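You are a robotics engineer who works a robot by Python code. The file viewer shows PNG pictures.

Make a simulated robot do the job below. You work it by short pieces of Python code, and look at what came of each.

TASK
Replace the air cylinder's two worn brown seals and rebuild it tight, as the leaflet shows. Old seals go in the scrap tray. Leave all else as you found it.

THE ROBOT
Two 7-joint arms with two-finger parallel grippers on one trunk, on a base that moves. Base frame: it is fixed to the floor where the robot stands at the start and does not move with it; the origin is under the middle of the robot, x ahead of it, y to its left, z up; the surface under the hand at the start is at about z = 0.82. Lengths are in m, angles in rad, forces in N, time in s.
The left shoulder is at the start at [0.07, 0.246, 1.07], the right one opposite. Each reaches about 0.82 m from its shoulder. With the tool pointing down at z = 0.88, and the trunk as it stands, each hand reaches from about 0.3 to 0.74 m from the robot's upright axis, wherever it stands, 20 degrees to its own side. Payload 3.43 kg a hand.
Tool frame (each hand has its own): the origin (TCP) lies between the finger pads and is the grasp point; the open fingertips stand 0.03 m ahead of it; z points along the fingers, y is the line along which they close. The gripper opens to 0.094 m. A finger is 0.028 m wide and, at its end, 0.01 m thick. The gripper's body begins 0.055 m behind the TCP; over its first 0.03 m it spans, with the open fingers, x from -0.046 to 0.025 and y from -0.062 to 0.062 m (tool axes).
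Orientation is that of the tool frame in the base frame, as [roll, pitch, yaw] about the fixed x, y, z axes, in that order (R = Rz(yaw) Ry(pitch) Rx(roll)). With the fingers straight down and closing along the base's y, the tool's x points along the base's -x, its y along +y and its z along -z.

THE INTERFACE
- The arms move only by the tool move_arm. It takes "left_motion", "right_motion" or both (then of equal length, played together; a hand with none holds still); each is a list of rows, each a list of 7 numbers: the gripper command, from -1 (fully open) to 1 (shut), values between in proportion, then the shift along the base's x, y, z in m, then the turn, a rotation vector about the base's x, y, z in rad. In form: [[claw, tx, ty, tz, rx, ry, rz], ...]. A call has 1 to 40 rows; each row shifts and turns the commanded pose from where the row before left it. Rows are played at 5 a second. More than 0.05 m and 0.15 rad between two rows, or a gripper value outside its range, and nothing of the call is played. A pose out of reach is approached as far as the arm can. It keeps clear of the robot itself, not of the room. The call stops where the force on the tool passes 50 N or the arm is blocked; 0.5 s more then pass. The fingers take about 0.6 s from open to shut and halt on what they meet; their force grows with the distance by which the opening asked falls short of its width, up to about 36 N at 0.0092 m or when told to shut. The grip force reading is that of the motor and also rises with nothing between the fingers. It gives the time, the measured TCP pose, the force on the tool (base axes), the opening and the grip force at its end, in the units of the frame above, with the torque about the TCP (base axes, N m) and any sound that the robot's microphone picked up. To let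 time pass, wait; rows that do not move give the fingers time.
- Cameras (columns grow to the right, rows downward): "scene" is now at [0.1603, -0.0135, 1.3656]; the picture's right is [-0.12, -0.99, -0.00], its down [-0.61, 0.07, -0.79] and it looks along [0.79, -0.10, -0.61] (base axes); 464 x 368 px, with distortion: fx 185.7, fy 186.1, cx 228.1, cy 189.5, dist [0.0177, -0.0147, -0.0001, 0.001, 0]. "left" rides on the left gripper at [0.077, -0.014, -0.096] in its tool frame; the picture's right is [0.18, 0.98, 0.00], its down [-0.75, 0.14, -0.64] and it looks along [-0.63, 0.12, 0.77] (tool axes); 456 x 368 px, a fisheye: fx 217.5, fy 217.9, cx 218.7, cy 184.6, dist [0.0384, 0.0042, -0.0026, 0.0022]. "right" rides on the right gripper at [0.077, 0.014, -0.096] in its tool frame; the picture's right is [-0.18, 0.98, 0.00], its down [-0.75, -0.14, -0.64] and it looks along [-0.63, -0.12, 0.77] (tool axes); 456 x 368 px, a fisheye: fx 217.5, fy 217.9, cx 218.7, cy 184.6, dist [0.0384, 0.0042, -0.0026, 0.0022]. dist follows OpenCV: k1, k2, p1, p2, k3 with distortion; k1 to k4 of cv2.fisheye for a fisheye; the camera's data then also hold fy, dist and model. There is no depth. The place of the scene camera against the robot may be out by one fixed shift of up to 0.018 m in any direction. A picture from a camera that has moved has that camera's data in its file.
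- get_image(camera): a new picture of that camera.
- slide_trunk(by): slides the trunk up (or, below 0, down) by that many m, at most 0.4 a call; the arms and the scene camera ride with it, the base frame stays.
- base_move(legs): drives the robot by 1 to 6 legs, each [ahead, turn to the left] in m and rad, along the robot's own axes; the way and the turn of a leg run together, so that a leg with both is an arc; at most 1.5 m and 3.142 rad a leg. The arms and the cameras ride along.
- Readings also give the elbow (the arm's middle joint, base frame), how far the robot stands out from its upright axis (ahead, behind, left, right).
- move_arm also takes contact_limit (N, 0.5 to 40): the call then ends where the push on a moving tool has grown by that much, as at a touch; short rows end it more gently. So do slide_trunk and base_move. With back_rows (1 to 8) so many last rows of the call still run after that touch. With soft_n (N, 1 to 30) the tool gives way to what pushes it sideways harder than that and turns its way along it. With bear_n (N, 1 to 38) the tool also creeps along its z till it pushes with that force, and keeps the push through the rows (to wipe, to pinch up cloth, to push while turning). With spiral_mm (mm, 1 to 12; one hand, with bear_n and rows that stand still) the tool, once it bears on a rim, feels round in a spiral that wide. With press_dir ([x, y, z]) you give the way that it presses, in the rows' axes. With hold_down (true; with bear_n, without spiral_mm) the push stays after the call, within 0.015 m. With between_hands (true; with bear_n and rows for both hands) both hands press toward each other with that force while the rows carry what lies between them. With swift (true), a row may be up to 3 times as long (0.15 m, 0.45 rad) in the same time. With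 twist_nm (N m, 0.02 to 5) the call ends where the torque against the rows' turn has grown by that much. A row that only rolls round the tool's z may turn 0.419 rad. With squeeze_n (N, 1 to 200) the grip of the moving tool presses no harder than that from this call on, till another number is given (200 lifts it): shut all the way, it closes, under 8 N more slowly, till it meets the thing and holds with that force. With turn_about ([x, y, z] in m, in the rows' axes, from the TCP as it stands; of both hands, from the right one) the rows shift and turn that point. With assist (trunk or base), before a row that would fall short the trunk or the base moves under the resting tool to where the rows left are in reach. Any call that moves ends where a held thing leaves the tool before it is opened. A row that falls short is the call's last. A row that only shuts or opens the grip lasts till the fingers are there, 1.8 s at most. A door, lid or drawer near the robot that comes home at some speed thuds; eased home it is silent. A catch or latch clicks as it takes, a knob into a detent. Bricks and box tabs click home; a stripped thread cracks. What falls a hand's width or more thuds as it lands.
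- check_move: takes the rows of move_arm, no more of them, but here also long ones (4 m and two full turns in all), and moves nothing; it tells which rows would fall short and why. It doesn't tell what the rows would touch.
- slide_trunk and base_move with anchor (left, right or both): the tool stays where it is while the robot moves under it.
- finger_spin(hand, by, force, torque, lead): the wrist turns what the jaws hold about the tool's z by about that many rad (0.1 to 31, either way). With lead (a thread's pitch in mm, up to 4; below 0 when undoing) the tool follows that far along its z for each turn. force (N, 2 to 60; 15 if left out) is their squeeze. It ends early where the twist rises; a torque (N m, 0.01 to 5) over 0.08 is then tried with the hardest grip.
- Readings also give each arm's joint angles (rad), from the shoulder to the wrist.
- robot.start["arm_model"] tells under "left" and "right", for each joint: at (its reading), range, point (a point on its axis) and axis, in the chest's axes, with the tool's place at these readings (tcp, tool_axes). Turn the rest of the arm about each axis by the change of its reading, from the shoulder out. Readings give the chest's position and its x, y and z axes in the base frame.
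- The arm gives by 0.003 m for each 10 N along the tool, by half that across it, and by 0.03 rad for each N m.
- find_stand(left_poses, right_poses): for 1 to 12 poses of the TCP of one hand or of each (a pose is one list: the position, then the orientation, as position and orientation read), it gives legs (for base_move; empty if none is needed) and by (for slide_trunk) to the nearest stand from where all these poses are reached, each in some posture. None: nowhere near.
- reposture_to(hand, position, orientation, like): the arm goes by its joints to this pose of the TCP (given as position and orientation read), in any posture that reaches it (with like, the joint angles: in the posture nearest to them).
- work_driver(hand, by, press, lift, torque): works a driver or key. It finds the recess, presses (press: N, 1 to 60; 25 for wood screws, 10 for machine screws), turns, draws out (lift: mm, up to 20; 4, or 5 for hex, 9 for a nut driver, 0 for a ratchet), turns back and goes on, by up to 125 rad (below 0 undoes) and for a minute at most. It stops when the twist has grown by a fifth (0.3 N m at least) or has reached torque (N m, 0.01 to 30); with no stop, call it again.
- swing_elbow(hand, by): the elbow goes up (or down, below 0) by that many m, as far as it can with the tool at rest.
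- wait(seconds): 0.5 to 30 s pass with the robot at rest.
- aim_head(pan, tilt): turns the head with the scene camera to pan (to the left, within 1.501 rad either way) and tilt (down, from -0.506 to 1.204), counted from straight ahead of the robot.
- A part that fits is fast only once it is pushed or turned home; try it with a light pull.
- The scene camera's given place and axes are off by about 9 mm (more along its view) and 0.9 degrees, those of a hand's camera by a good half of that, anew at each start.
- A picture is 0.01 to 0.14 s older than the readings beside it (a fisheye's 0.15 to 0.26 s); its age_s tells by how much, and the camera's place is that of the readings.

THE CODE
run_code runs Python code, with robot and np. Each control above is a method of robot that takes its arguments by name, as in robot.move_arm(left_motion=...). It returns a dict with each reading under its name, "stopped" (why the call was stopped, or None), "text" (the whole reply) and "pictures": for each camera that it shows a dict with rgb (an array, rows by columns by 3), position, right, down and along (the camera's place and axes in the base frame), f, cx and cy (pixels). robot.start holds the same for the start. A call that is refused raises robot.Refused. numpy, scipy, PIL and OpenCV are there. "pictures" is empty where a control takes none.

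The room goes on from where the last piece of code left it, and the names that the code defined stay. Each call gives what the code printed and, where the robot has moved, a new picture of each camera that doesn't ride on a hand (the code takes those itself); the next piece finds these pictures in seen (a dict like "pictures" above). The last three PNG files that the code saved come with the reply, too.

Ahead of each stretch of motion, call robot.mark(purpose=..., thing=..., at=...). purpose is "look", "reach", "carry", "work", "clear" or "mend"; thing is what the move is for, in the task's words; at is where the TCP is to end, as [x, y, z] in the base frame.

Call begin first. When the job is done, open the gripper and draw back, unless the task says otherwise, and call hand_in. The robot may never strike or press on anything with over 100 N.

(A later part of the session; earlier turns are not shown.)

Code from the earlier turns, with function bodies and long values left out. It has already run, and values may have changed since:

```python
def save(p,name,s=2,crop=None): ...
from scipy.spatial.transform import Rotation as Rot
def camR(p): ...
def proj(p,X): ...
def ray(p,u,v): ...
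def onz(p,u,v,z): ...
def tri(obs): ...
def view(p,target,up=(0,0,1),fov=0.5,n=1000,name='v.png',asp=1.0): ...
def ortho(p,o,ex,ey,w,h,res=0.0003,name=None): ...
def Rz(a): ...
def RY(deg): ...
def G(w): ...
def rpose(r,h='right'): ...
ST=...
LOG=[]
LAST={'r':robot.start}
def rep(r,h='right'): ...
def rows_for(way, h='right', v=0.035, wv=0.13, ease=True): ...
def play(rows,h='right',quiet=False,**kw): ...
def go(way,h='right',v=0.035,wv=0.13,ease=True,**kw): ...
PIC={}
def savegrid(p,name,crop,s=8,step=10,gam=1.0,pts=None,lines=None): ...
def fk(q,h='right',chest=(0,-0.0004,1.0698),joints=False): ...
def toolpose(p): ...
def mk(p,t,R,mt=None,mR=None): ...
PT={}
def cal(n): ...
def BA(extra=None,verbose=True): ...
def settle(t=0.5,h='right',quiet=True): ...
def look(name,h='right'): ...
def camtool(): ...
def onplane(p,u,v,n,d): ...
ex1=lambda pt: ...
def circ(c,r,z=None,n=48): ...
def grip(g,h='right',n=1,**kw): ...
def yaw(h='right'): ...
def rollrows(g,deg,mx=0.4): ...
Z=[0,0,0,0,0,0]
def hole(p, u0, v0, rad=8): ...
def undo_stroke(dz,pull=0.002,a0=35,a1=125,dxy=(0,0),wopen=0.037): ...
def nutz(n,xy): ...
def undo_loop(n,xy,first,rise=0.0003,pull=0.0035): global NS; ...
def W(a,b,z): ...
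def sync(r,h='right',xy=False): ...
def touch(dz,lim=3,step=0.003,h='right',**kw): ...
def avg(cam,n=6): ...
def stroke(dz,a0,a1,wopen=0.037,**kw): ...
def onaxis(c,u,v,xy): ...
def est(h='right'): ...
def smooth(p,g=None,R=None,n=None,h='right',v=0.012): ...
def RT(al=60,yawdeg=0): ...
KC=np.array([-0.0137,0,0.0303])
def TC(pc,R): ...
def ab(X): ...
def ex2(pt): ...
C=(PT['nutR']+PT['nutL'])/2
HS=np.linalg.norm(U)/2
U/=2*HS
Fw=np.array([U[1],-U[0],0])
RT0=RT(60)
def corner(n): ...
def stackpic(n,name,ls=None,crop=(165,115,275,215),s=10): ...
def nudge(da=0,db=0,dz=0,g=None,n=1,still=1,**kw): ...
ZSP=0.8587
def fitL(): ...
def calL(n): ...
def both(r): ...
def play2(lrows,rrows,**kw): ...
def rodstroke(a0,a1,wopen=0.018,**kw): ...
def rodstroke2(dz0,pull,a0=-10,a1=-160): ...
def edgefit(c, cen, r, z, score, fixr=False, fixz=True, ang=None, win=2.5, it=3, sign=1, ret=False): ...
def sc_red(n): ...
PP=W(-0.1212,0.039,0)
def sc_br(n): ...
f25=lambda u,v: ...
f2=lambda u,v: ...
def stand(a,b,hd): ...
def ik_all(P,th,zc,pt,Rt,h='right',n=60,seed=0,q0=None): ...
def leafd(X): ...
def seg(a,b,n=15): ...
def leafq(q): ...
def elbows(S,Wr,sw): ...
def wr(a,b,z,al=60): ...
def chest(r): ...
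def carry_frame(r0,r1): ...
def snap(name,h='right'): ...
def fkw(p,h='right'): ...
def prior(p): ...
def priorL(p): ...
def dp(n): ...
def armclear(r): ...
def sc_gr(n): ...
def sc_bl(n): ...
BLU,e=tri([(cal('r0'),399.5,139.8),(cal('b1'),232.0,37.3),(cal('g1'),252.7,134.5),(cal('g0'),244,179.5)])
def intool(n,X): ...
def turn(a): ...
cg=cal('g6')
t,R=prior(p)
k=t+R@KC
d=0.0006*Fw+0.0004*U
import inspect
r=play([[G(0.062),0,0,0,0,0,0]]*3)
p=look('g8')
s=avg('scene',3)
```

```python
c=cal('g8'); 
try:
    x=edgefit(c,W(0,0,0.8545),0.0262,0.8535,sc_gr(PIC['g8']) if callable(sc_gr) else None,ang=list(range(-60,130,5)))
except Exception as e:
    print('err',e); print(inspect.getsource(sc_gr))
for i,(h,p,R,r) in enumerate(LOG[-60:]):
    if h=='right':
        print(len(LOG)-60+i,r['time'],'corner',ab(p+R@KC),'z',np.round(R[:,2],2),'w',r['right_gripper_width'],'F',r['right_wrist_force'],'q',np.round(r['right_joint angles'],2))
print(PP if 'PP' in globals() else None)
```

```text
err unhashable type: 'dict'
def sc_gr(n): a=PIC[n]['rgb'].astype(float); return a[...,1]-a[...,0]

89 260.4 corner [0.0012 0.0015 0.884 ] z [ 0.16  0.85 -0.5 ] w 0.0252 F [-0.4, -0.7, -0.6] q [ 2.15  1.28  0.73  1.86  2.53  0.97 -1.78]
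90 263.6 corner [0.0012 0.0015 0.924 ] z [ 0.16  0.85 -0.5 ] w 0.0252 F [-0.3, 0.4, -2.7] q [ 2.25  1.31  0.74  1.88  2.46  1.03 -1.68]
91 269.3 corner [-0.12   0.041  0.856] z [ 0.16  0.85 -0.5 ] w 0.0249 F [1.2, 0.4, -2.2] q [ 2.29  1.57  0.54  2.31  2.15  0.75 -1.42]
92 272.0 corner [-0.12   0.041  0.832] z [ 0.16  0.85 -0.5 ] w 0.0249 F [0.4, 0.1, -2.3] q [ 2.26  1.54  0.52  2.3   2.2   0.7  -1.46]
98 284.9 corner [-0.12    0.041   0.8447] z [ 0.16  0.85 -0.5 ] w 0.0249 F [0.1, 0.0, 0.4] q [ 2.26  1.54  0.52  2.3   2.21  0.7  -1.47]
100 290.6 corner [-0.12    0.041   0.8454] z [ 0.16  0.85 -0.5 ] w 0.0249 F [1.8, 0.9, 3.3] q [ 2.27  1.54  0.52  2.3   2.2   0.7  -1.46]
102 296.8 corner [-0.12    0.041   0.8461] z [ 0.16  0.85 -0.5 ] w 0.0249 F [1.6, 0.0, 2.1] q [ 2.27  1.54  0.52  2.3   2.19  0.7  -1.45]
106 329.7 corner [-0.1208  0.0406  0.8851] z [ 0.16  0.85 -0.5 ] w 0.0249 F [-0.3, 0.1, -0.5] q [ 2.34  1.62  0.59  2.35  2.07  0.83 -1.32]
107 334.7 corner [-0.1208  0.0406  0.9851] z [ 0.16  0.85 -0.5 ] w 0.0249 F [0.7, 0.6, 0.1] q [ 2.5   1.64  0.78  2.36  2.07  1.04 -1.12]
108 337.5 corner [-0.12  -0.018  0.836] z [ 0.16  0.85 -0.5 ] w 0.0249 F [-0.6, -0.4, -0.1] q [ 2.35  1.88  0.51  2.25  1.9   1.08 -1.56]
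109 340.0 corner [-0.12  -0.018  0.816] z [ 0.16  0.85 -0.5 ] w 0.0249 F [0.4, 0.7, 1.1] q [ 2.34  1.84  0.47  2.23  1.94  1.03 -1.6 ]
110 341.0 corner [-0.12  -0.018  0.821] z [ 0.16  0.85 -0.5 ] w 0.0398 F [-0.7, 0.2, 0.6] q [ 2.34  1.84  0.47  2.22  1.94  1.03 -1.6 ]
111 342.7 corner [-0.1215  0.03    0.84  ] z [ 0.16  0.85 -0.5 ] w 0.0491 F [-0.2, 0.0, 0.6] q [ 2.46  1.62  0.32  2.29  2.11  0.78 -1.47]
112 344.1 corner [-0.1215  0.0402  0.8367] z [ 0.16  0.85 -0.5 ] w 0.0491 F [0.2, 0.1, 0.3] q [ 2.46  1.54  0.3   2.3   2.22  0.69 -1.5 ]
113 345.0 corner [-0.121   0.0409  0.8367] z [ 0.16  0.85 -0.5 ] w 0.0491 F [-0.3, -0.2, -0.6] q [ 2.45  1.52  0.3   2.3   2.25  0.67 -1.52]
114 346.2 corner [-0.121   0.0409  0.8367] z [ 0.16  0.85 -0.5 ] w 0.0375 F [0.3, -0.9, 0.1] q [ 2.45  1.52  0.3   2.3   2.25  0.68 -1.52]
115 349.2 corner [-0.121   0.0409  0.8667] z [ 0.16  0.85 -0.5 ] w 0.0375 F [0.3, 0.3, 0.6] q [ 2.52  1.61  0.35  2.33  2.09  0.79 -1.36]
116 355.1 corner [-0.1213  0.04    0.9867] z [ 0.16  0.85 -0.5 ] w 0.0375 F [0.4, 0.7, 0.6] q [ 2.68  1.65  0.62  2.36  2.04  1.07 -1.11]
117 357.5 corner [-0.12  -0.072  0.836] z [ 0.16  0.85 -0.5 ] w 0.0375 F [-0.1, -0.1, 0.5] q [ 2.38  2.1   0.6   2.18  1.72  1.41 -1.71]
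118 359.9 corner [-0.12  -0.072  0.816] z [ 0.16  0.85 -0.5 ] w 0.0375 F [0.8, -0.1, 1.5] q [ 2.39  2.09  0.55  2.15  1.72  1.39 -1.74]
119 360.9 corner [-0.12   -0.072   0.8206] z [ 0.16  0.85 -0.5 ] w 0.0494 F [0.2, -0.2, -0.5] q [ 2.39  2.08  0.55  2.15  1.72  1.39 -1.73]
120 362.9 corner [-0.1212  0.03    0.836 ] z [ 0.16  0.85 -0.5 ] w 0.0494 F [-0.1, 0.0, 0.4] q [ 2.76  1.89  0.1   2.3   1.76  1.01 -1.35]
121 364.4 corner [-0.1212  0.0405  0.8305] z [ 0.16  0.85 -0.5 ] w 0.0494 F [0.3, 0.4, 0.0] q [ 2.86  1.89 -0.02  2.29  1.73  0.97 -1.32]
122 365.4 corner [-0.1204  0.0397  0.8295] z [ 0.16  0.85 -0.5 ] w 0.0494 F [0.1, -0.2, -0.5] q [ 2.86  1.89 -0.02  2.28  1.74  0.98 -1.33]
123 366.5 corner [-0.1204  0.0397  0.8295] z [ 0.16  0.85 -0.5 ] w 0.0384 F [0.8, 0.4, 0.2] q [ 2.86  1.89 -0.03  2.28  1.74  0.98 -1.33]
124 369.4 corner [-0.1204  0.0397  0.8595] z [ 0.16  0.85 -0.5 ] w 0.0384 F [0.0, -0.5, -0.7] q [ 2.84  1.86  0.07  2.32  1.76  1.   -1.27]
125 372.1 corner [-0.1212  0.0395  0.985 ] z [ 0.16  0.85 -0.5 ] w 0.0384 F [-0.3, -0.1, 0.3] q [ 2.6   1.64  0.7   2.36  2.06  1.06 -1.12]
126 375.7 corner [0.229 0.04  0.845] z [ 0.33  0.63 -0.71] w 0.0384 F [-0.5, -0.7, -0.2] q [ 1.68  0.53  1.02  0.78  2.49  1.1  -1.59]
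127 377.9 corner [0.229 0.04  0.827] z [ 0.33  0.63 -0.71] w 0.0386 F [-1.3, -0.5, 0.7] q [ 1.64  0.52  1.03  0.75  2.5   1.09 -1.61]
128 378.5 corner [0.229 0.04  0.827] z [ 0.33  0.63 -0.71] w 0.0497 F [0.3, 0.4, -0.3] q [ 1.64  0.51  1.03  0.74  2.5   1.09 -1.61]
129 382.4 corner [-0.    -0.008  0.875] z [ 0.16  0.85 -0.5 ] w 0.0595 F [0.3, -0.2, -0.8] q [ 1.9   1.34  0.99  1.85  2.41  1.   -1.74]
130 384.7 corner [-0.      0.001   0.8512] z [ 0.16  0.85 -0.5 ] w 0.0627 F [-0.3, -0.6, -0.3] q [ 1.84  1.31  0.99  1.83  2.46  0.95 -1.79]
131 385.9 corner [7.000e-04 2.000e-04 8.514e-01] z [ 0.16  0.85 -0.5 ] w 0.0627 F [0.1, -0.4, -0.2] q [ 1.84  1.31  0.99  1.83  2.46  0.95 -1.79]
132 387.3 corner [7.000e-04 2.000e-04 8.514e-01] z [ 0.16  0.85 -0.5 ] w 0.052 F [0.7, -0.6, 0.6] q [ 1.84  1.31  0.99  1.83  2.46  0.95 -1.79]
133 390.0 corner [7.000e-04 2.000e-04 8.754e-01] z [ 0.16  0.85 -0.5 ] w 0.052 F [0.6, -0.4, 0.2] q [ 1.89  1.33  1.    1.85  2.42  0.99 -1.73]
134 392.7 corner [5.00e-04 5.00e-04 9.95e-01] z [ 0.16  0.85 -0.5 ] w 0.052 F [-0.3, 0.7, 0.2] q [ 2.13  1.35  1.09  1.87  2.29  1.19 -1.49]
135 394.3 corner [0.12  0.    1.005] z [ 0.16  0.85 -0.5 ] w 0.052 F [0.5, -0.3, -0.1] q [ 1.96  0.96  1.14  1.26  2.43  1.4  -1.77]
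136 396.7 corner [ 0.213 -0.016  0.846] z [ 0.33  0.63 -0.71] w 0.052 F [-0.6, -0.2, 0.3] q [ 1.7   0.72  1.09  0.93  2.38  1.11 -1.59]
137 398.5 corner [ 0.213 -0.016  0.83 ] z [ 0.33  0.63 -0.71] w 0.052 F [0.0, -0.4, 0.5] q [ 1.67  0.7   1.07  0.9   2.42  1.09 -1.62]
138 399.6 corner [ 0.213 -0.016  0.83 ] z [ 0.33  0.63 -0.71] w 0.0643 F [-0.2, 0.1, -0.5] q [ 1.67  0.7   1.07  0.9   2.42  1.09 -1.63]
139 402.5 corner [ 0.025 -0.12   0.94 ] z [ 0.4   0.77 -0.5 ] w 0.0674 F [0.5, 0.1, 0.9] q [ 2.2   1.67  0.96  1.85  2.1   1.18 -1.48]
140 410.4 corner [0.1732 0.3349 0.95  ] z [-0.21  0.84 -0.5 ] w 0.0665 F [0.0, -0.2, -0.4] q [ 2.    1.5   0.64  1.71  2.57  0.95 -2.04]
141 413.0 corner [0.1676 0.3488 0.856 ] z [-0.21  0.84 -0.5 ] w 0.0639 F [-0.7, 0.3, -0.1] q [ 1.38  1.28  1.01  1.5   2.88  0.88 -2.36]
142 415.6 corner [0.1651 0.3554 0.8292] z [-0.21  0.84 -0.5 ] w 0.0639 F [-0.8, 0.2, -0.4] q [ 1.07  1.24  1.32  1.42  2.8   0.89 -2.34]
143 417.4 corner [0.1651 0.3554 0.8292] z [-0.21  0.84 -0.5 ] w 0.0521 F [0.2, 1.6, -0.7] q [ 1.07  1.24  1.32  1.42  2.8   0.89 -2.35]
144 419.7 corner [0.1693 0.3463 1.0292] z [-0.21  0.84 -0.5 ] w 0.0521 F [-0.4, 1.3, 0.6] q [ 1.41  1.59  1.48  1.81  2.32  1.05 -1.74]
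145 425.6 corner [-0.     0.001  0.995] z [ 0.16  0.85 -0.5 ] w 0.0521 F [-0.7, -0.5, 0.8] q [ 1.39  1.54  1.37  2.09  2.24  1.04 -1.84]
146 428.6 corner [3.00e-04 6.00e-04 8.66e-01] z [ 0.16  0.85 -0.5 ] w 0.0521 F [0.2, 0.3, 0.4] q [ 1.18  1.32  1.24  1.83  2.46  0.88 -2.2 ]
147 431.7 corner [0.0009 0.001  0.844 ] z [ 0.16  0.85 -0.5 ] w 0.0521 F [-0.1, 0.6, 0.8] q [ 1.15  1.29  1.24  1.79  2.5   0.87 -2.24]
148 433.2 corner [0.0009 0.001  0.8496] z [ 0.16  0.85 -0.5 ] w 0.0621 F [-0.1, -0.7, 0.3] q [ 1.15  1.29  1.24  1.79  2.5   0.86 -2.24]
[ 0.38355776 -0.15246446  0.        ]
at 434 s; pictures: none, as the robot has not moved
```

```python
x=edgefit(cal('g8'),W(0,0,0.8545),0.0262,0.8535,sc_gr('g8'),ang=list(range(-10,175,5)))
way=[(TC(W(0.0009,0.001,0.977),RT0),RT0,G(0.062)),(TC(W(-0.07,0.0,0.975),RT0),RT0,G(0.05)),(TC(W(-0.12,0.0,0.955),RT0),RT0,G(0.04)),(TC(W(-0.1205,0.02,0.942),RT0),RT0,G(0.04)),(TC(W(-0.1205,0.041,0.932),RT0),RT0,G(0.04)),(TC(W(-0.1205,0.041,0.95),RT0),RT0,G(0.04)),(TC(W(-0.08,0.015,0.982),RT0),RT0,G(0.04)),(TC(W(0,0.002,0.982),RT0),RT0,G(0.04))]
rows=rows_for(way,v=0.03); print(len(rows))
print(robot.check_move(right_motion=rows)['text'])
print(LAST['r']['text'])
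```

```text
fit [-1.200e-03  6.000e-04  8.535e-01] r 0.0266 n 37 rms 0.18
18
every row is in reach
time: 433.8
left_position: [0.5529, 0.2362, 1.3411]
left_orientation: [3.142, 0.0, 1.944]
left_wrist_force: [-0.5, 0.6, 0.0]
left_mean force: [0.15, 0.17, 0.15]
left_wrist_torque: [0.02, 0.03, 0.01]
left_gripper_width: 0.0305
left_finger_force: 0.0
left_joint angles: [2.751, 0.958, 1.059, 1.855, 0.084, -2.405, 0.712]
left_elbow: [0.365, 0.4865, 1.4113]
right_position: [0.4911, -0.2307, 0.8765]
right_orientation: [-3.13, -1.046, 1.373]
right_wrist_force: [0.3, 0.3, 0.9]
right_mean force: [0.11, 0.0, -0.22]
right_wrist_torque: [0.02, 0.0, 0.02]
right_gripper_width: 0.0621
right_finger_force: 0.1
right_joint angles: [1.15, 1.286, 1.241, 1.794, 2.496, 0.864, -2.241]
right_elbow: [0.2226, -0.4849, 1.1887]
trunk travel left (down, up): [-0.823, 0.017]
robot x, y, heading: [0.1396, 0.0483, -0.158]
stands out: [0.444, 0.272, 0.545, 0.584]
chest position: [0.1393, 0.0473, 1.2426]
chest axes: [[0.9883, -0.1526, -0.0001], [0.1526, 0.9883, 0.0], [0.0001, -0.0001, 1.0]]
head pan, tilt: [-0.12, 0.656]
at 434 s; pictures: scene
```

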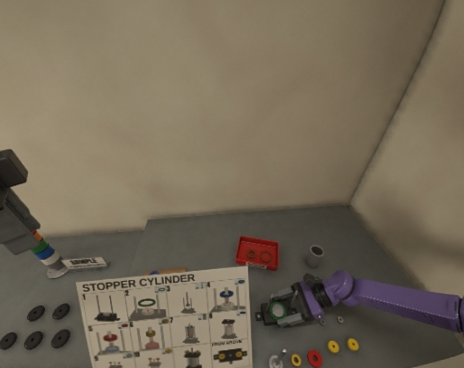

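```python
robot.mark(purpose='reach',thing='piston with rod',at=[float(x) for x in TC(W(-0.1205,0.041,0.932),RT0)])
way=[(TC(W(0.0009,0.001,0.975),RT0),RT0,G(0.062)),(TC(W(-0.01,0.0,0.99),RT0),RT0,G(0.06)),(TC(W(-0.075,-0.002,0.985),RT0),RT0,G(0.05)),(TC(W(-0.118,0.0,0.96),RT0),RT0,G(0.04)),(TC(W(-0.1205,0.018,0.944),RT0),RT0,G(0.04))]
r=go(way,v=0.025)
p=look('p1'); dp('p1'); print(corner('p1'))
PPw=W(-0.1212,0.039,0)
rodl=np.array([PPw+[0,0,z] for z in np.linspace(0.83,0.97,15)])
stackpic('p1','a.png',[circ(PPw,0.0195,0.828),circ(PPw,0.005,0.97),rodl],crop=(140,40,300,240),s=5)
save(p,'b.png',2)
```

```text
t 437.3 stop None p [ 0.3767 -0.1924  0.9729] p-cmd mm [ 0.  -0.1  1.9] rot err mrad [2. 5. 2.] F [0.3, -0.9, -0.3] T [0.03, 0.0, 0.01] w 0.0409 gf 0.0
  > right joints allow a turn about the tool's z of: [5.061, -1.047]
p1 cam [ 0.4 -1.   2.2] [-0.2  2.9  5. ] read [ 0.  -0.2  2.1] fk [ 1.3 -0.4  2.5]
[-0.12    0.0175  0.9463]
p1 corner [-0.12    0.0175  0.9463] cmd [-0.1205  0.018   0.944 ]
at 438 s; pictures: scene, a.png, b.png
```

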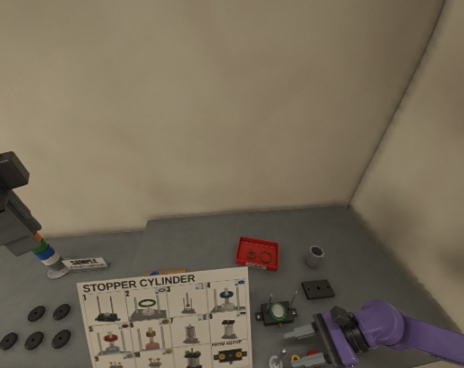

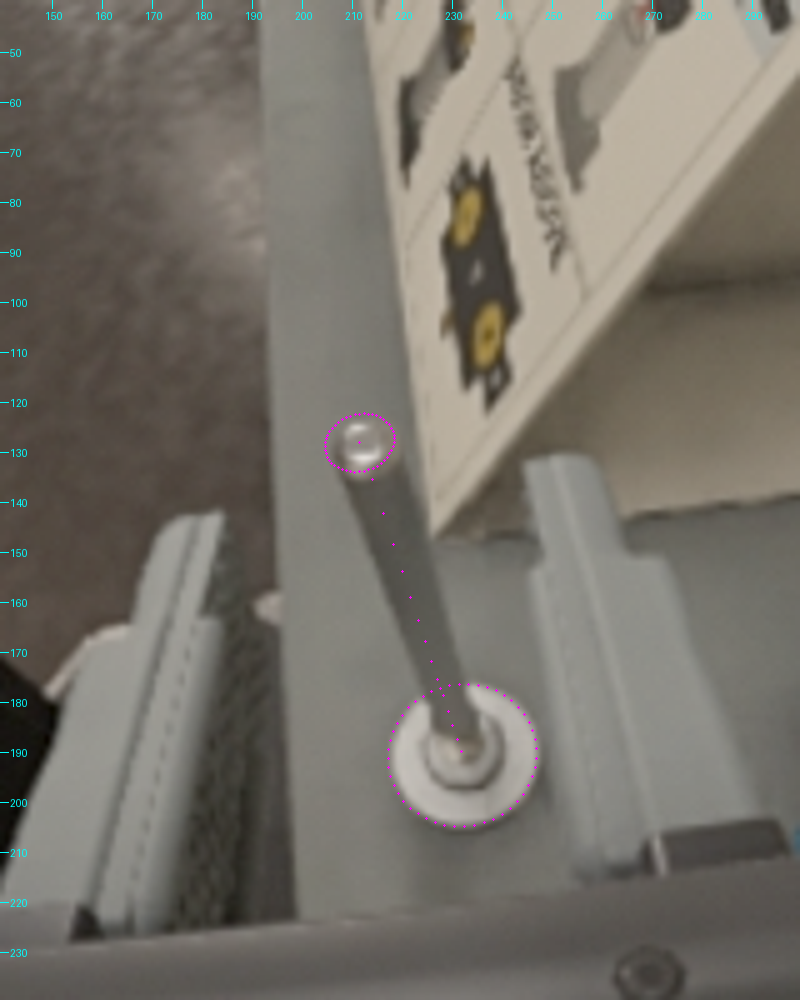

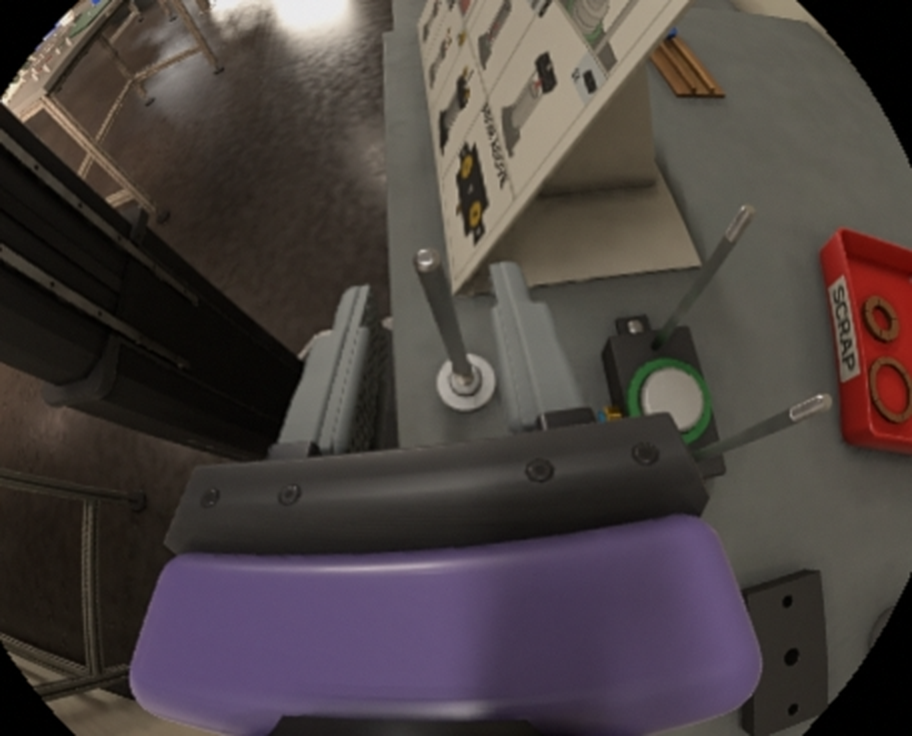

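```python
r=play(smooth(TC(W(-0.1214,0.042,0.932),RT0),g=G(0.022),n=6)+[[G(0.022)]+Z])
p=look('p2'); dp('p2')
stackpic('p2','a.png',[circ(PPw,0.0195,0.828),circ(PPw,0.005,0.97),rodl],crop=(160,90,280,240),s=7)
c=cal('p2'); print(intool('p2',PPw+[0,0,0.95]))
```

```text
t 440.3 stop None p [ 0.379  -0.1681  0.9594] p-cmd mm [-1.3  0.4  0.4] rot err mrad [-7.  7.  4.] F [-0.2, 0.4, -0.1] T [0.02, 0.0, -0.01] w 0.0227 gf 0.0
  > right joints allow a turn about the tool's z of: [4.887, -1.047]
p2 cam [-0.4  0.8  0.4] [-5.4  5.7  5.6] read [-1.4  0.4  0.4] fk [0.5 1.6 1.7]
p2 corner [-0.1222  0.0427  0.9327] cmd [-0.1214  0.042   0.932 ]
[ 0.9 -3.7 17.3]
at 441 s; pictures: scene, a.png
```

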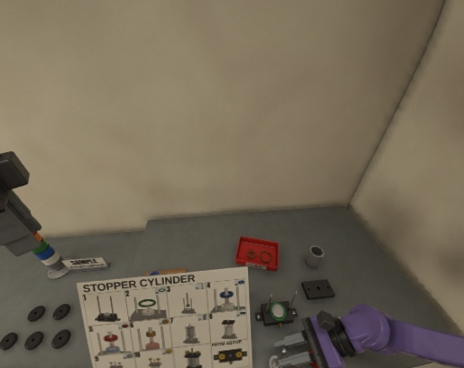

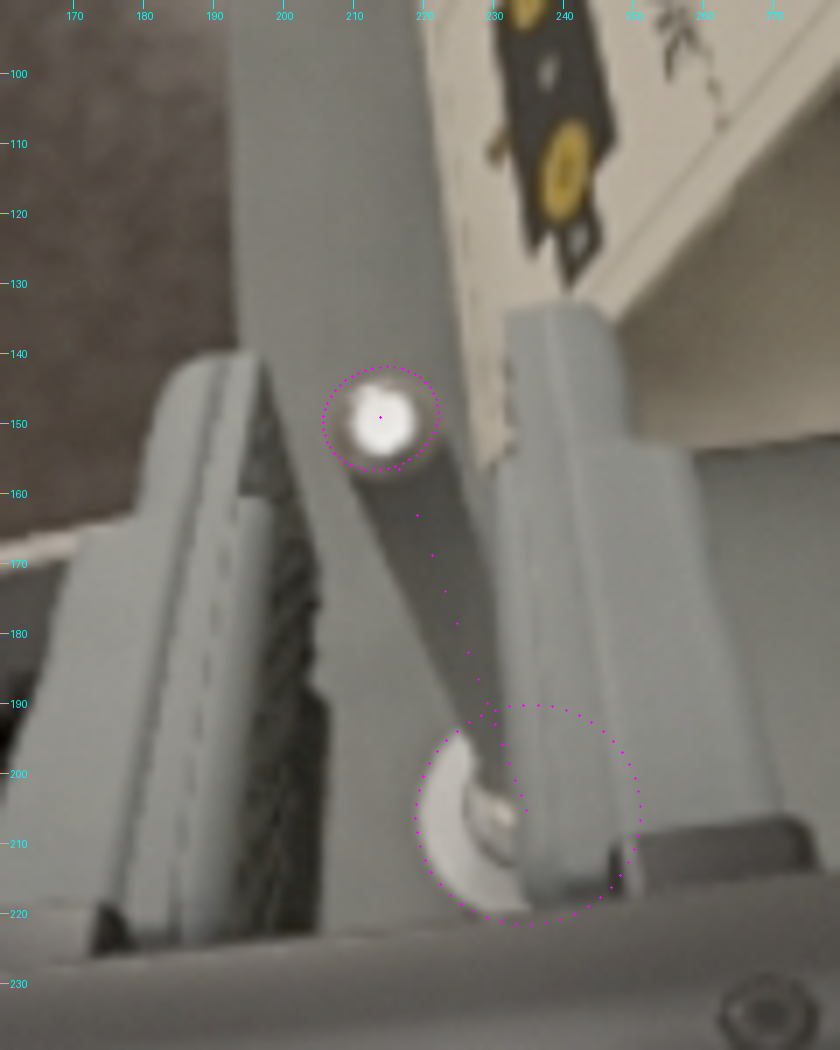

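```python
d=0.0008*Fw
r=play([[G(0.018),*map(float,d),0,0,0],[1]+Z,[1]+Z],squeeze_n=20)
p=look('p3'); dp('p3'); print(corner('p3'))
stackpic('p3','a.png',[circ(PPw,0.0195,0.828),circ(PPw,0.005,0.97),rodl],crop=(160,90,280,240),s=6)
robot.mark(purpose='carry',thing='piston with rod',at=[float(x) for x in TC(W(0,0.004,0.9714),RT0)])
way=[(TC(W(-0.1206,0.042,0.95),RT0),RT0,1),(TC(W(-0.105,0.028,0.983),RT0),RT0,1),(TC(W(-0.07,0.007,0.986),RT0),RT0,1),(TC(W(-0.03,0.004,0.985),RT0),RT0,1)]
rows=rows_for(way,v=0.015)
# end gently over the spigot
import copy
s0=copy.deepcopy(ST['right'])
def chain(way,pend,v=0.015,n=6,h='right',R=None,g=None):
    # polyline, then a gentle last leg without a stop in between
    s=ST[h]; s0=copy.deepcopy(s)
    pts=[s['p']]+[w[0] for w in way]+[np.array(pend)]
    Rs=[s['R']]; gs=[s['g']]
    for w in list(way)+[(pend,R,g)]:
        Rs.append(w[1] if len(w)>1 and w[1] is not None else Rs[-1]); gs.append(w[2] if len(w)>2 and w[2] is not None else gs[-1])
    rv=[Rot.from_matrix(Rs[i+1]@Rs[i].T).as_rotvec() for i in range(len(pts)-1)]
    T=np.array([max(np.linalg.norm(pts[i+1]-pts[i])/v,np.linalg.norm(rv[i])/0.13,1e-3) for i in range(len(pts)-1)]); cum=np.r_[0,np.cumsum(T)]; tot=cum[-1]
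    up=[0.25,0.7]; dn=[0.5*(1+np.cos(np.pi*(k+1)/(n+1))) for k in range(n)]; dn=[x**1.3 for x in dn]
    m=max(0,int(np.ceil(tot-sum(up)-sum(dn)))); sp=np.array(up+[1]*m+dn); ts=np.cumsum(sp)/sp.sum()*tot
    rows=[]; pp,RR=s['p'],s['R']
    for t in ts:
        i=max(min(np.searchsorted(cum,t,side='left')-1,len(T)-1),0); a=min((t-cum[i])/T[i],1)
        p=pts[i]+a*(pts[i+1]-pts[i]); Rr=Rot.from_rotvec(a*rv[i]).as_matrix()@Rs[i]; gg=gs[i]+a*(gs[i+1]-gs[i])
        rows.append([float(np.clip(gg,-1,1)),*map(float,p-pp),*map(float,Rot.from_matrix(Rr@RR.T).as_rotvec())]); pp,RR=p,Rr
    return rows
rows=chain(way,TC(W(0,0.004,0.982),RT0),v=0.016); print(len(rows))
r=play(rows)
p=look('p4'); dp('p4'); print(LAST['r']['right_mean force'])
stackpic('p4','b.png',[circ(W(0,0,0),0.0195,0.877),circ(W(0,0,0),0.005,1.018),circ(W(0,0,0),0.0262,0.8545)],crop=(160,90,280,240),s=6)
s=avg('scene',4); save(s,'c.png',8,crop=(240,260,340,350))
```

```text
t 442.7 stop None p [ 0.3813 -0.1673  0.9589] p-cmd mm [ 0.2  1.4 -0.1] rot err mrad [-7.  6.  4.] F [-0.2, 0.4, 0.2] T [-0.01, -0.02, -0.01] w 0.0092 gf 22.5
  > right joints allow a turn about the tool's z of: [4.887, -1.047]
p3 cam [1.8 0.8 0.5] [-3.4  5.5  5.8] read [ 0.2  1.4 -0.1] fk [0.4 1.9 1. ]
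[-0.1203  0.0433  0.9323]
p3 corner [-0.1203  0.0433  0.9323] cmd [-0.1206  0.042   0.932 ]
15
t 446.6 stop None p [ 0.4904 -0.2269  1.0078] p-cmd mm [-2.   1.7 -1.2] rot err mrad [-7.  6.  4.] F [-0.1, 0.2, -1.1] T [0.0, 0.02, -0.02] w 0.0092 gf 22.8
  > right joints allow a turn about the tool's z of: [4.887, -1.047]
p4 cam [-0.7  0.6  0.1] [-6.7  5.5  4.7] read [-1.8  1.5 -1.5] fk [-0.5  1.  -0.7]
[0.08, 0.16, -1.18]
p4 corner [-0.0014  0.0046  0.9811] cmd [-0.     0.004  0.982]
0.8019134963768116
at 447 s; pictures: scene, a.png, b.png, c.png
```

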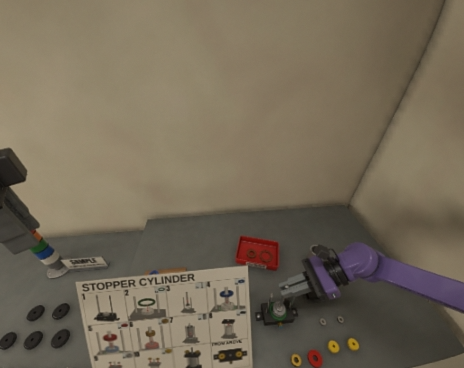

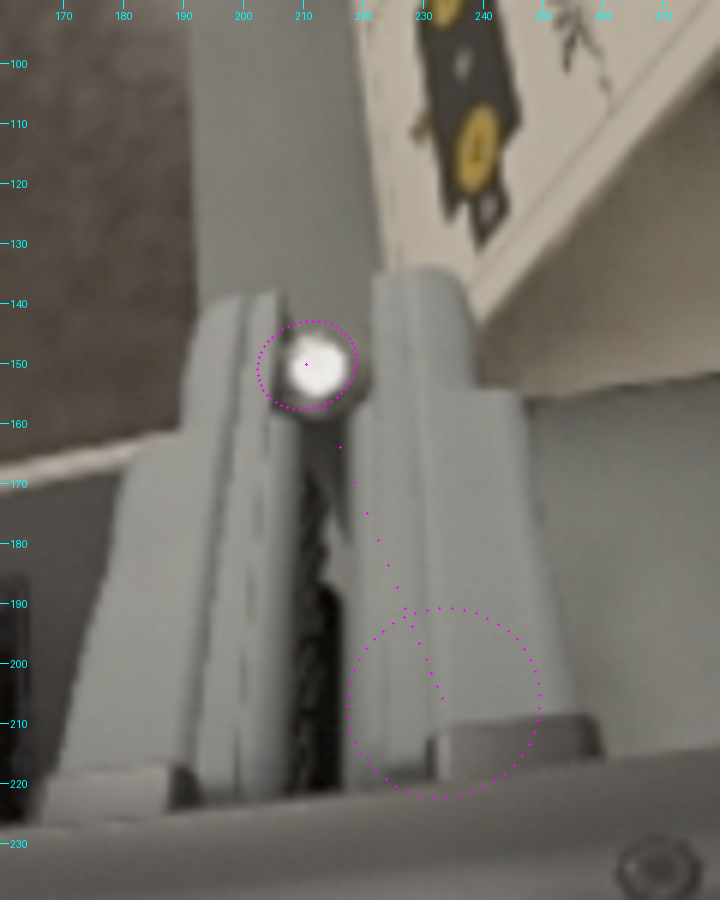

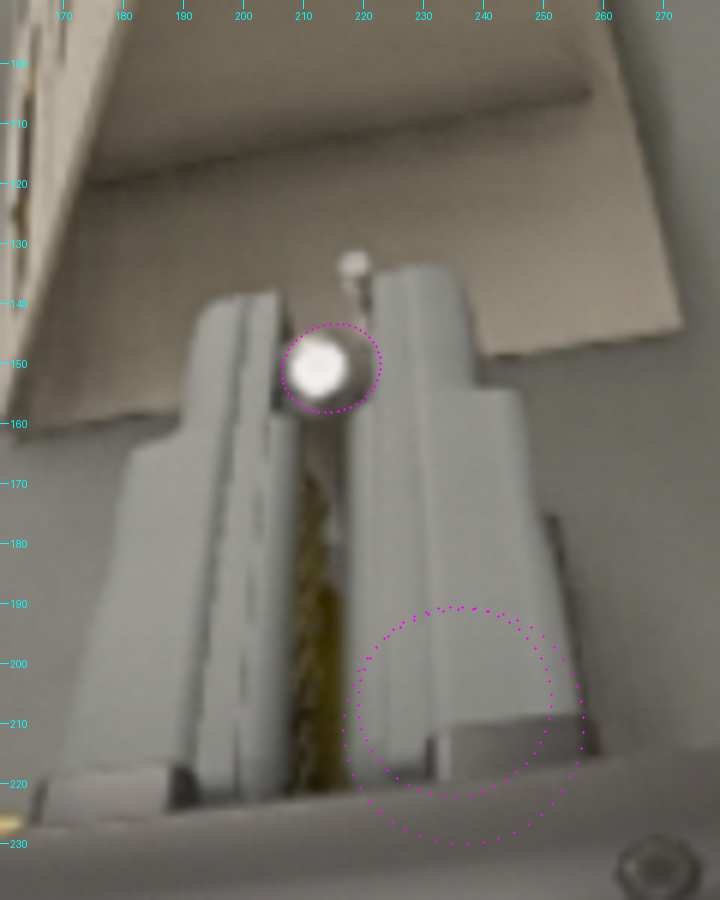

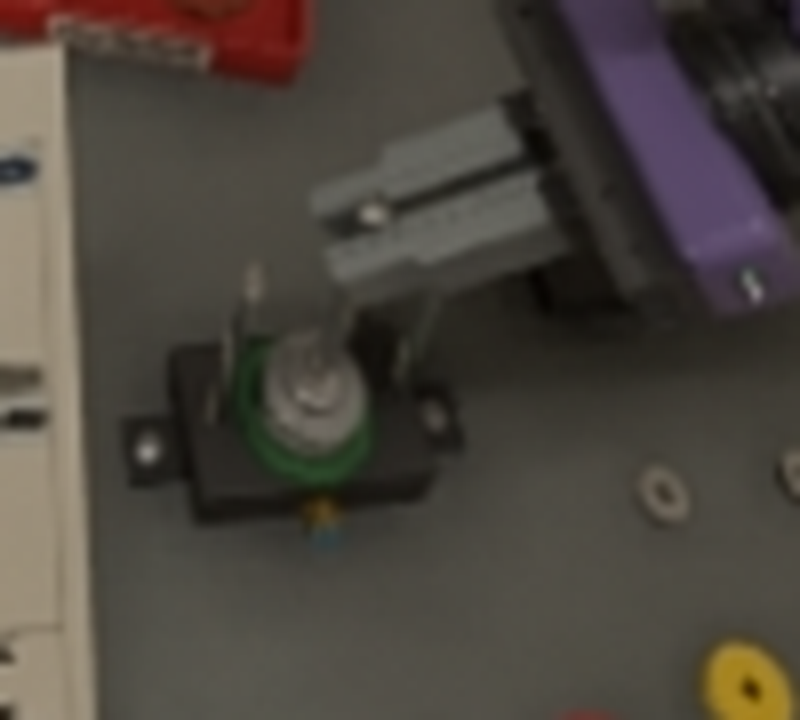

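```python
def sc_wh(n): return PIC[n]['rgb'].astype(float)[...,2]
for n,ang in (('g8',list(range(-10,175,5))),('p1',list(range(0,360,5)))):
    x=edgefit(cal(n),W(0,0,ZSP),0.0185,ZSP,sc_wh(n),ang=ang)
x=edgefit(cal('p1'),W(0,0,0.8535),0.0262,0.8535,sc_gr('p1'),ang=list(range(-60,150,5)))
c=cal('p4'); print('rod top', ab(onz(c,213.3,151.2,1.0185)), 'tie L top', ab(onz(c,218.6,133.5,0.980)))
c=cal('p3'); print('rod top p3', ab(onz(c,213.3,151.2,0.9695)))
stackpic('p1','a.png',[circ(W(0,0,0),0.019,ZSP),circ(W(0,0,0),0.0262,0.8545),circ(W(0,HS,0),0.003,0.98),circ(W(0,-HS,0),0.003,0.98)],crop=(290,90,430,250),s=6)
```

```text
fit [-1.100e-03  7.000e-04  8.587e-01] r 0.018 n 37 rms 0.46
fit [-9.000e-04  4.000e-04  8.587e-01] r 0.019 n 59 rms 0.31
fit [-3.000e-04  6.000e-04  8.535e-01] r 0.0267 n 42 rms 0.13
rod top [-8.0000e-04 -4.0000e-04  1.0185e+00] tie L top [-5.0e-04  3.7e-02  9.8e-01]
rod top p3 [-0.1197  0.0384  0.9695]
p1 corner [-0.12    0.0175  0.9463] cmd [-0.     0.004  0.982]
at 447 s; pictures: a.png
```

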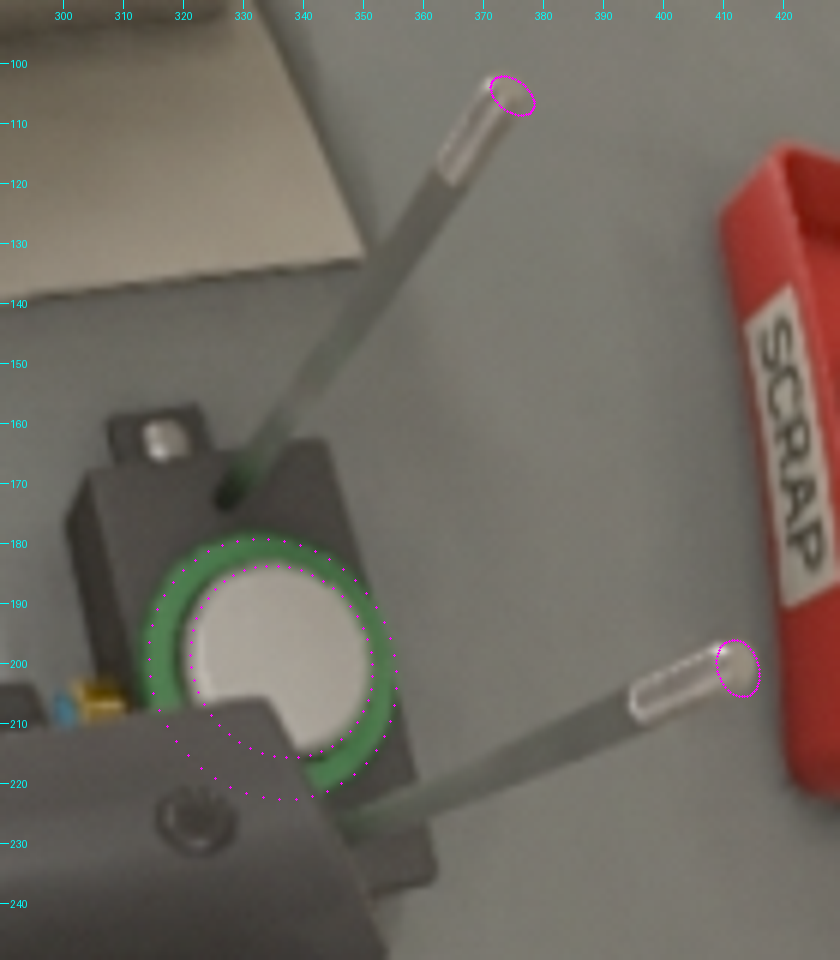

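```python
d=0.0008*Fw+0.0009*U
rows=[[1,float(d[0]/2),float(d[1]/2),-0.003,0,0,0]]*2+[[1,0,0,-0.002,0,0,0]]*2+[[1,0,0,-0.001,0,0,0]]*4
r=play(rows,contact_limit=2.5)
if r['stopped']: sync(r)
p=look('p5'); dp('p5'); print(corner('p5'), LAST['r']['right_mean force'])
c=cal('p5'); print('rod top', ab(onz(c,213.3,151.2,corner('p5')[2]+0.0373)))
s=avg('scene',6); save(s,'c.png',12,crop=(250,280,310,335))
```

```text
t 449.2 stop stopped in row 8 (right hand): the force on the tool changed by as much as was asked; the commanded pose now lies on the row's line, as far along as the tool got p [ 0.4927 -0.2256  0.9984] p-cmd mm [-0.7  2.3  3.4] rot err mrad [-4.  5.  3.] F [-0.7, 0.6, 0.5] T [0.04, -0.07, 0.03] w 0.0092 gf 22.8
  > right joints allow a turn about the tool's z of: [4.887, -1.047]
  > stopped in row 8 (right hand): the force on the tool changed by as much as was asked; the commanded pose now lies on the row's line, as far along as the tool got
p5 cam [-0.9  1.7 -0.2] [-4.3  4.4  6.3] read [-0.7  2.4  0. ] fk [-0.2  2.7 -0.2]
[-4.000e-04  6.900e-03  9.712e-01] [0.18, 0.32, 0.31]
rod top [2.0000e-04 1.8000e-03 1.0085e+00]
0.7982512649925038
at 450 s; pictures: scene, c.png
```

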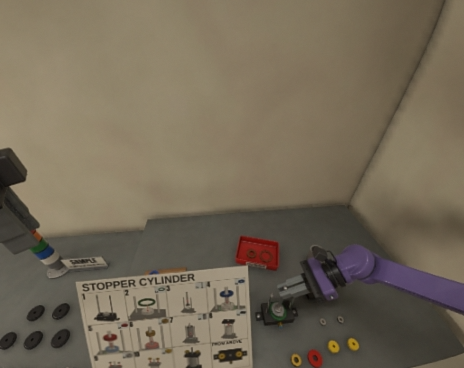

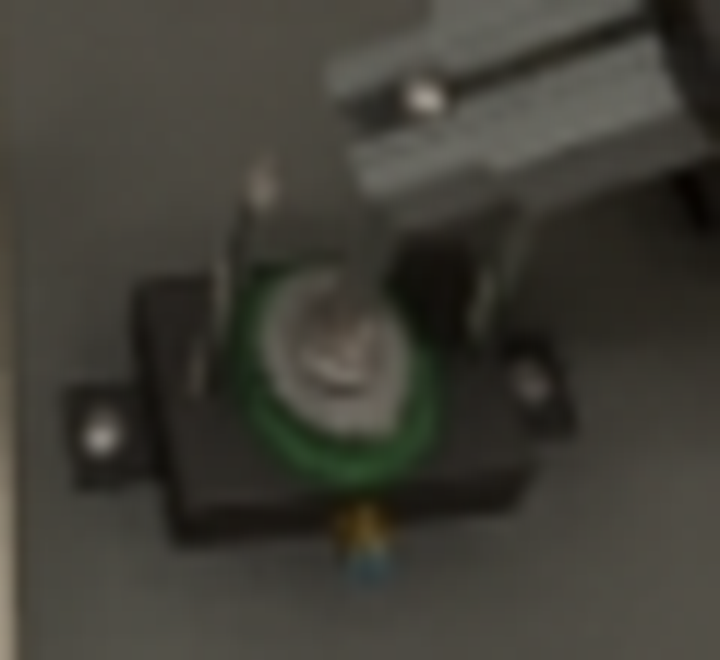

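```python
robot.mark(purpose='clear',thing='piston with rod',at=[float(x) for x in TC(W(0,0.0,1.03),RT0)])
r=play([[G(0.014)]+Z,[G(0.03)]+Z,[G(0.05)]+Z])
p=look('p6'); dp('p6')
x=edgefit(cal('p6'),W(0,0.001,0.8665),0.0195,0.8665,sc_wh('p6'),ang=list(range(0,360,5)))
x2=edgefit(cal('p6'),W(0,0.001,0.8535),0.0262,0.8535,sc_gr('p6'),ang=list(range(-90,95,5)),fixr=True)
stackpic('p6','a.png',[circ(x,x[2],x[3]),circ(x2,x2[2],x2[3]),circ(W(0,0,0),0.005,1.008)],crop=(180,120,290,240),s=8)
```

```text
t 451.1 stop None p [ 0.4924 -0.2264  0.9981] p-cmd mm [-1.   1.5 -0.3] rot err mrad [-4.  4.  1.] F [1.4, 0.4, 0.5] T [0.0, 0.01, 0.0] w 0.0501 gf 0.1
  > right joints allow a turn about the tool's z of: [4.887, -1.047]
p6 cam [-0.2  0.6  0.2] [-5.3  5.2  5.4] read [-1.   1.5 -0.3] fk [-0.   1.3 -1.1]
fit [-6.000e-04  2.500e-03  8.665e-01] r 0.0189 n 61 rms 0.63
fit [-0.0011  0.0025  0.8535] r 0.0262 n 26 rms 0.14
p6 corner [0.     0.0058 0.9709] cmd [8.000e-04 4.900e-03 9.714e-01]
at 452 s; pictures: scene, a.png
```

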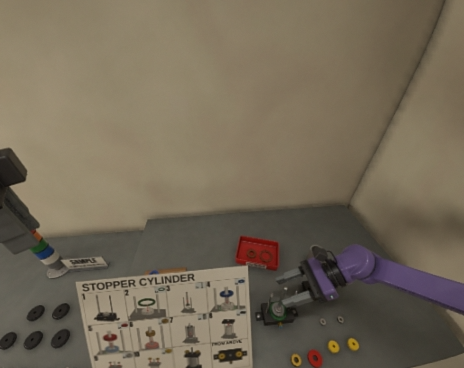

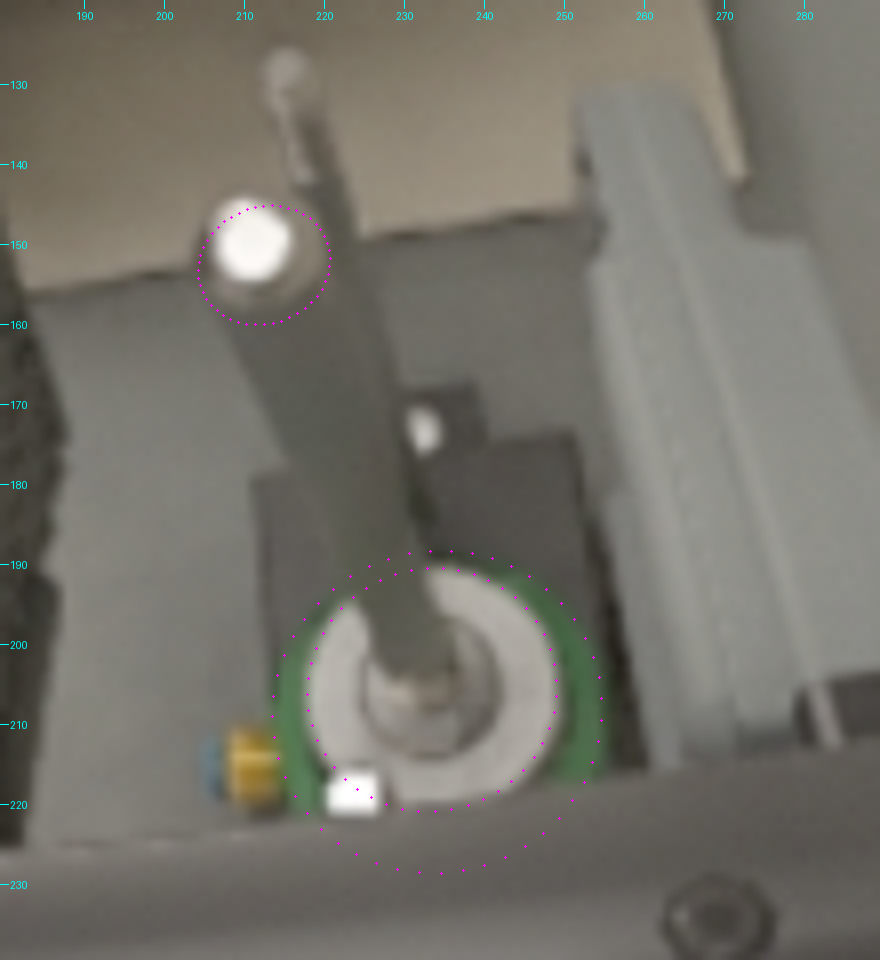

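```python
import types
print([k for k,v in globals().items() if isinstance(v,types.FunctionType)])
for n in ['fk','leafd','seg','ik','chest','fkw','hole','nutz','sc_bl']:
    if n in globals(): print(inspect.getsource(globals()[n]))
am=robot.start['arm_model']['right']
print(am)
for n in ['g1','g2','g3','g4','g5','g6','g7']:
    print(n,corner(n),ab(PIC[n]['cmd'][0]+PIC[n]['cmd'][1]@KC))
print(BLU,ab(BLU))
```

```text
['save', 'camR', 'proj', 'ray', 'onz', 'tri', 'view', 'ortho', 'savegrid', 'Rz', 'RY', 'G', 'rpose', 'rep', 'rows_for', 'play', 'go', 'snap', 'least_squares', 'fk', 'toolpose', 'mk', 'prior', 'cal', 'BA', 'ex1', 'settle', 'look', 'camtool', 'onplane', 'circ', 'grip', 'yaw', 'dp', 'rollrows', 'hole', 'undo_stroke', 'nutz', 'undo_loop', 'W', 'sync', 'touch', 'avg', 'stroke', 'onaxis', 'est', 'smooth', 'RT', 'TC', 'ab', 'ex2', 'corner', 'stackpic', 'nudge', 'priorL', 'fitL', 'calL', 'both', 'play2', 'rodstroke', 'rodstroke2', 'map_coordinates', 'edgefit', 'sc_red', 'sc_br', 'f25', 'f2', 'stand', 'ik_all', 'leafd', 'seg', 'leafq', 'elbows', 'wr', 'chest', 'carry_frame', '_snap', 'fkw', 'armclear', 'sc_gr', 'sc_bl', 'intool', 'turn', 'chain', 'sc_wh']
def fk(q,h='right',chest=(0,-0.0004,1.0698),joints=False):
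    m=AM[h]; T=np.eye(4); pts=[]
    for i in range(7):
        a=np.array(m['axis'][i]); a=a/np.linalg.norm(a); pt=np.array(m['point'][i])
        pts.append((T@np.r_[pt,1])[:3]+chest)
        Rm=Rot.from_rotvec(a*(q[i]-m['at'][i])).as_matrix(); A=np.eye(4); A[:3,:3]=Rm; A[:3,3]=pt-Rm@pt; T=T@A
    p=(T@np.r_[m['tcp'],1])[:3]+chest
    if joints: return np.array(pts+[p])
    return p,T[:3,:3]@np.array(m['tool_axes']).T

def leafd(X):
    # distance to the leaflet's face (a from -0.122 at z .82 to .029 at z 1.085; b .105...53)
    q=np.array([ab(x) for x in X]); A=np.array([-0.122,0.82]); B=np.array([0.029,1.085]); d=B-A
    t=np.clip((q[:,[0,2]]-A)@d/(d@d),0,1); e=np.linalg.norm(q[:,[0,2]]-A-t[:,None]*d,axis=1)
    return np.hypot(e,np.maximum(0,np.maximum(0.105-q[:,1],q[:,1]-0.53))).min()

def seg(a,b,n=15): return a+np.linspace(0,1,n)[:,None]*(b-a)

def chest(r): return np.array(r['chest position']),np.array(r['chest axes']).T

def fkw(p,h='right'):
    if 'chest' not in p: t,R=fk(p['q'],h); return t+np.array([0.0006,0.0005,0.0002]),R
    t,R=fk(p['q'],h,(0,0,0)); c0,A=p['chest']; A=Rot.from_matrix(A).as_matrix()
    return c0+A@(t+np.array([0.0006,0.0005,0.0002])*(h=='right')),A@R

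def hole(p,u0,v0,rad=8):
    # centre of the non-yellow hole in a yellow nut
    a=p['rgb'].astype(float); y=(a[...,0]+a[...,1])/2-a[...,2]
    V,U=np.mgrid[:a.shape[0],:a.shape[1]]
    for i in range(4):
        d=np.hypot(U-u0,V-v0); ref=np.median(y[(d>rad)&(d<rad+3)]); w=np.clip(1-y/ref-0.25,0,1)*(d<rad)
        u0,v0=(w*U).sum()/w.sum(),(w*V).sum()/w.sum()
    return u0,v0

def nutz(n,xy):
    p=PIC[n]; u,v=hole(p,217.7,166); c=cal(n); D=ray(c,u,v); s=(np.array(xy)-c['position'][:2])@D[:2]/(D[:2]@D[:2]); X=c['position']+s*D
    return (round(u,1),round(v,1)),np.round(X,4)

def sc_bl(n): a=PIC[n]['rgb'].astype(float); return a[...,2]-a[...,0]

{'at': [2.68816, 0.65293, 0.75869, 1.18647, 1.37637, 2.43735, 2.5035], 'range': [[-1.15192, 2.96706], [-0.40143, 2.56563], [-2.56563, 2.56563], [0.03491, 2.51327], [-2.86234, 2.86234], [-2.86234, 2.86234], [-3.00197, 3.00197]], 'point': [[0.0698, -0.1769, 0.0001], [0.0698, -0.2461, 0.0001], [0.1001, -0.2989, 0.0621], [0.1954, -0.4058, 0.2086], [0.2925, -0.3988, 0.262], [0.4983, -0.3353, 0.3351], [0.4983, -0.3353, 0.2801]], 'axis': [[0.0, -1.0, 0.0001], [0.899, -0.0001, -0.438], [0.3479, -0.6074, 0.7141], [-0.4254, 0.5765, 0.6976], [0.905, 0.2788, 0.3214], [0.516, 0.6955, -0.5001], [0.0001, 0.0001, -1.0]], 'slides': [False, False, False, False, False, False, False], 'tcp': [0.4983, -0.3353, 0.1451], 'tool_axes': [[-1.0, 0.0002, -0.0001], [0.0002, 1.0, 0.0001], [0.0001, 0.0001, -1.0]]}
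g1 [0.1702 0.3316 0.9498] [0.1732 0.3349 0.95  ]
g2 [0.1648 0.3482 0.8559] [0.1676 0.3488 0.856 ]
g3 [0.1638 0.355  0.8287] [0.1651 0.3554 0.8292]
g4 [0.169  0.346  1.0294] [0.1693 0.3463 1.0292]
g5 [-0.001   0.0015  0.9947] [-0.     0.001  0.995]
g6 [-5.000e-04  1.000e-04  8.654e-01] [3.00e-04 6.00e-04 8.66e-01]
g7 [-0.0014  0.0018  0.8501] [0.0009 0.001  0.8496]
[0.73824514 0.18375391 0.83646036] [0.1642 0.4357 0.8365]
at 452 s; pictures: none, as the robot has not moved
```

```python
for i in (139,140,141,142,144,145):
    h,p,R,r=LOG[i]; print(i,r['robot x, y, heading'],r['chest position'],ab(r['right_elbow']),r['right_joint angles'],ab(p+R@KC))
save(PIC['g2'],'a.png',2); save(PIC['g1'],'b.png',2)
```

```text
139 [-0.0003, 0.0033, 0.003] [0.0003, -0.0002, 1.07] [-0.3504 -0.3951  1.0559] [2.196, 1.67, 0.963, 1.854, 2.103, 1.185, -1.477] [ 0.025 -0.12   0.94 ]
140 [0.1431, 0.0484, 0.663] [0.1402, 0.0476, 1.2417] [ 0.0806 -0.0779  1.2351] [2.0, 1.503, 0.637, 1.712, 2.569, 0.948, -2.042] [0.1732 0.3349 0.95  ]
141 [0.1431, 0.0484, 0.663] [0.14, 0.0474, 1.2417] [ 0.1016 -0.0215  1.2066] [1.375, 1.285, 1.012, 1.501, 2.88, 0.883, -2.358] [0.1676 0.3488 0.856 ]
142 [0.1431, 0.0484, 0.663] [0.1399, 0.0482, 1.243] [ 0.1    -0.0149  1.1813] [1.066, 1.236, 1.325, 1.415, 2.798, 0.89, -2.344] [0.1651 0.3554 0.8292]
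144 [0.1431, 0.0484, 0.663] [0.1396, 0.0474, 1.2426] [ 0.0684 -0.0917  1.2349] [1.414, 1.587, 1.477, 1.806, 2.32, 1.051, -1.745] [0.1693 0.3463 1.0292]
145 [0.1396, 0.0483, -0.158] [0.1396, 0.0474, 1.2426] [-0.2733 -0.3426  1.2297] [1.388, 1.541, 1.374, 2.093, 2.239, 1.037, -1.843] [-0.     0.001  0.995]
at 452 s; pictures: a.png, b.png
```

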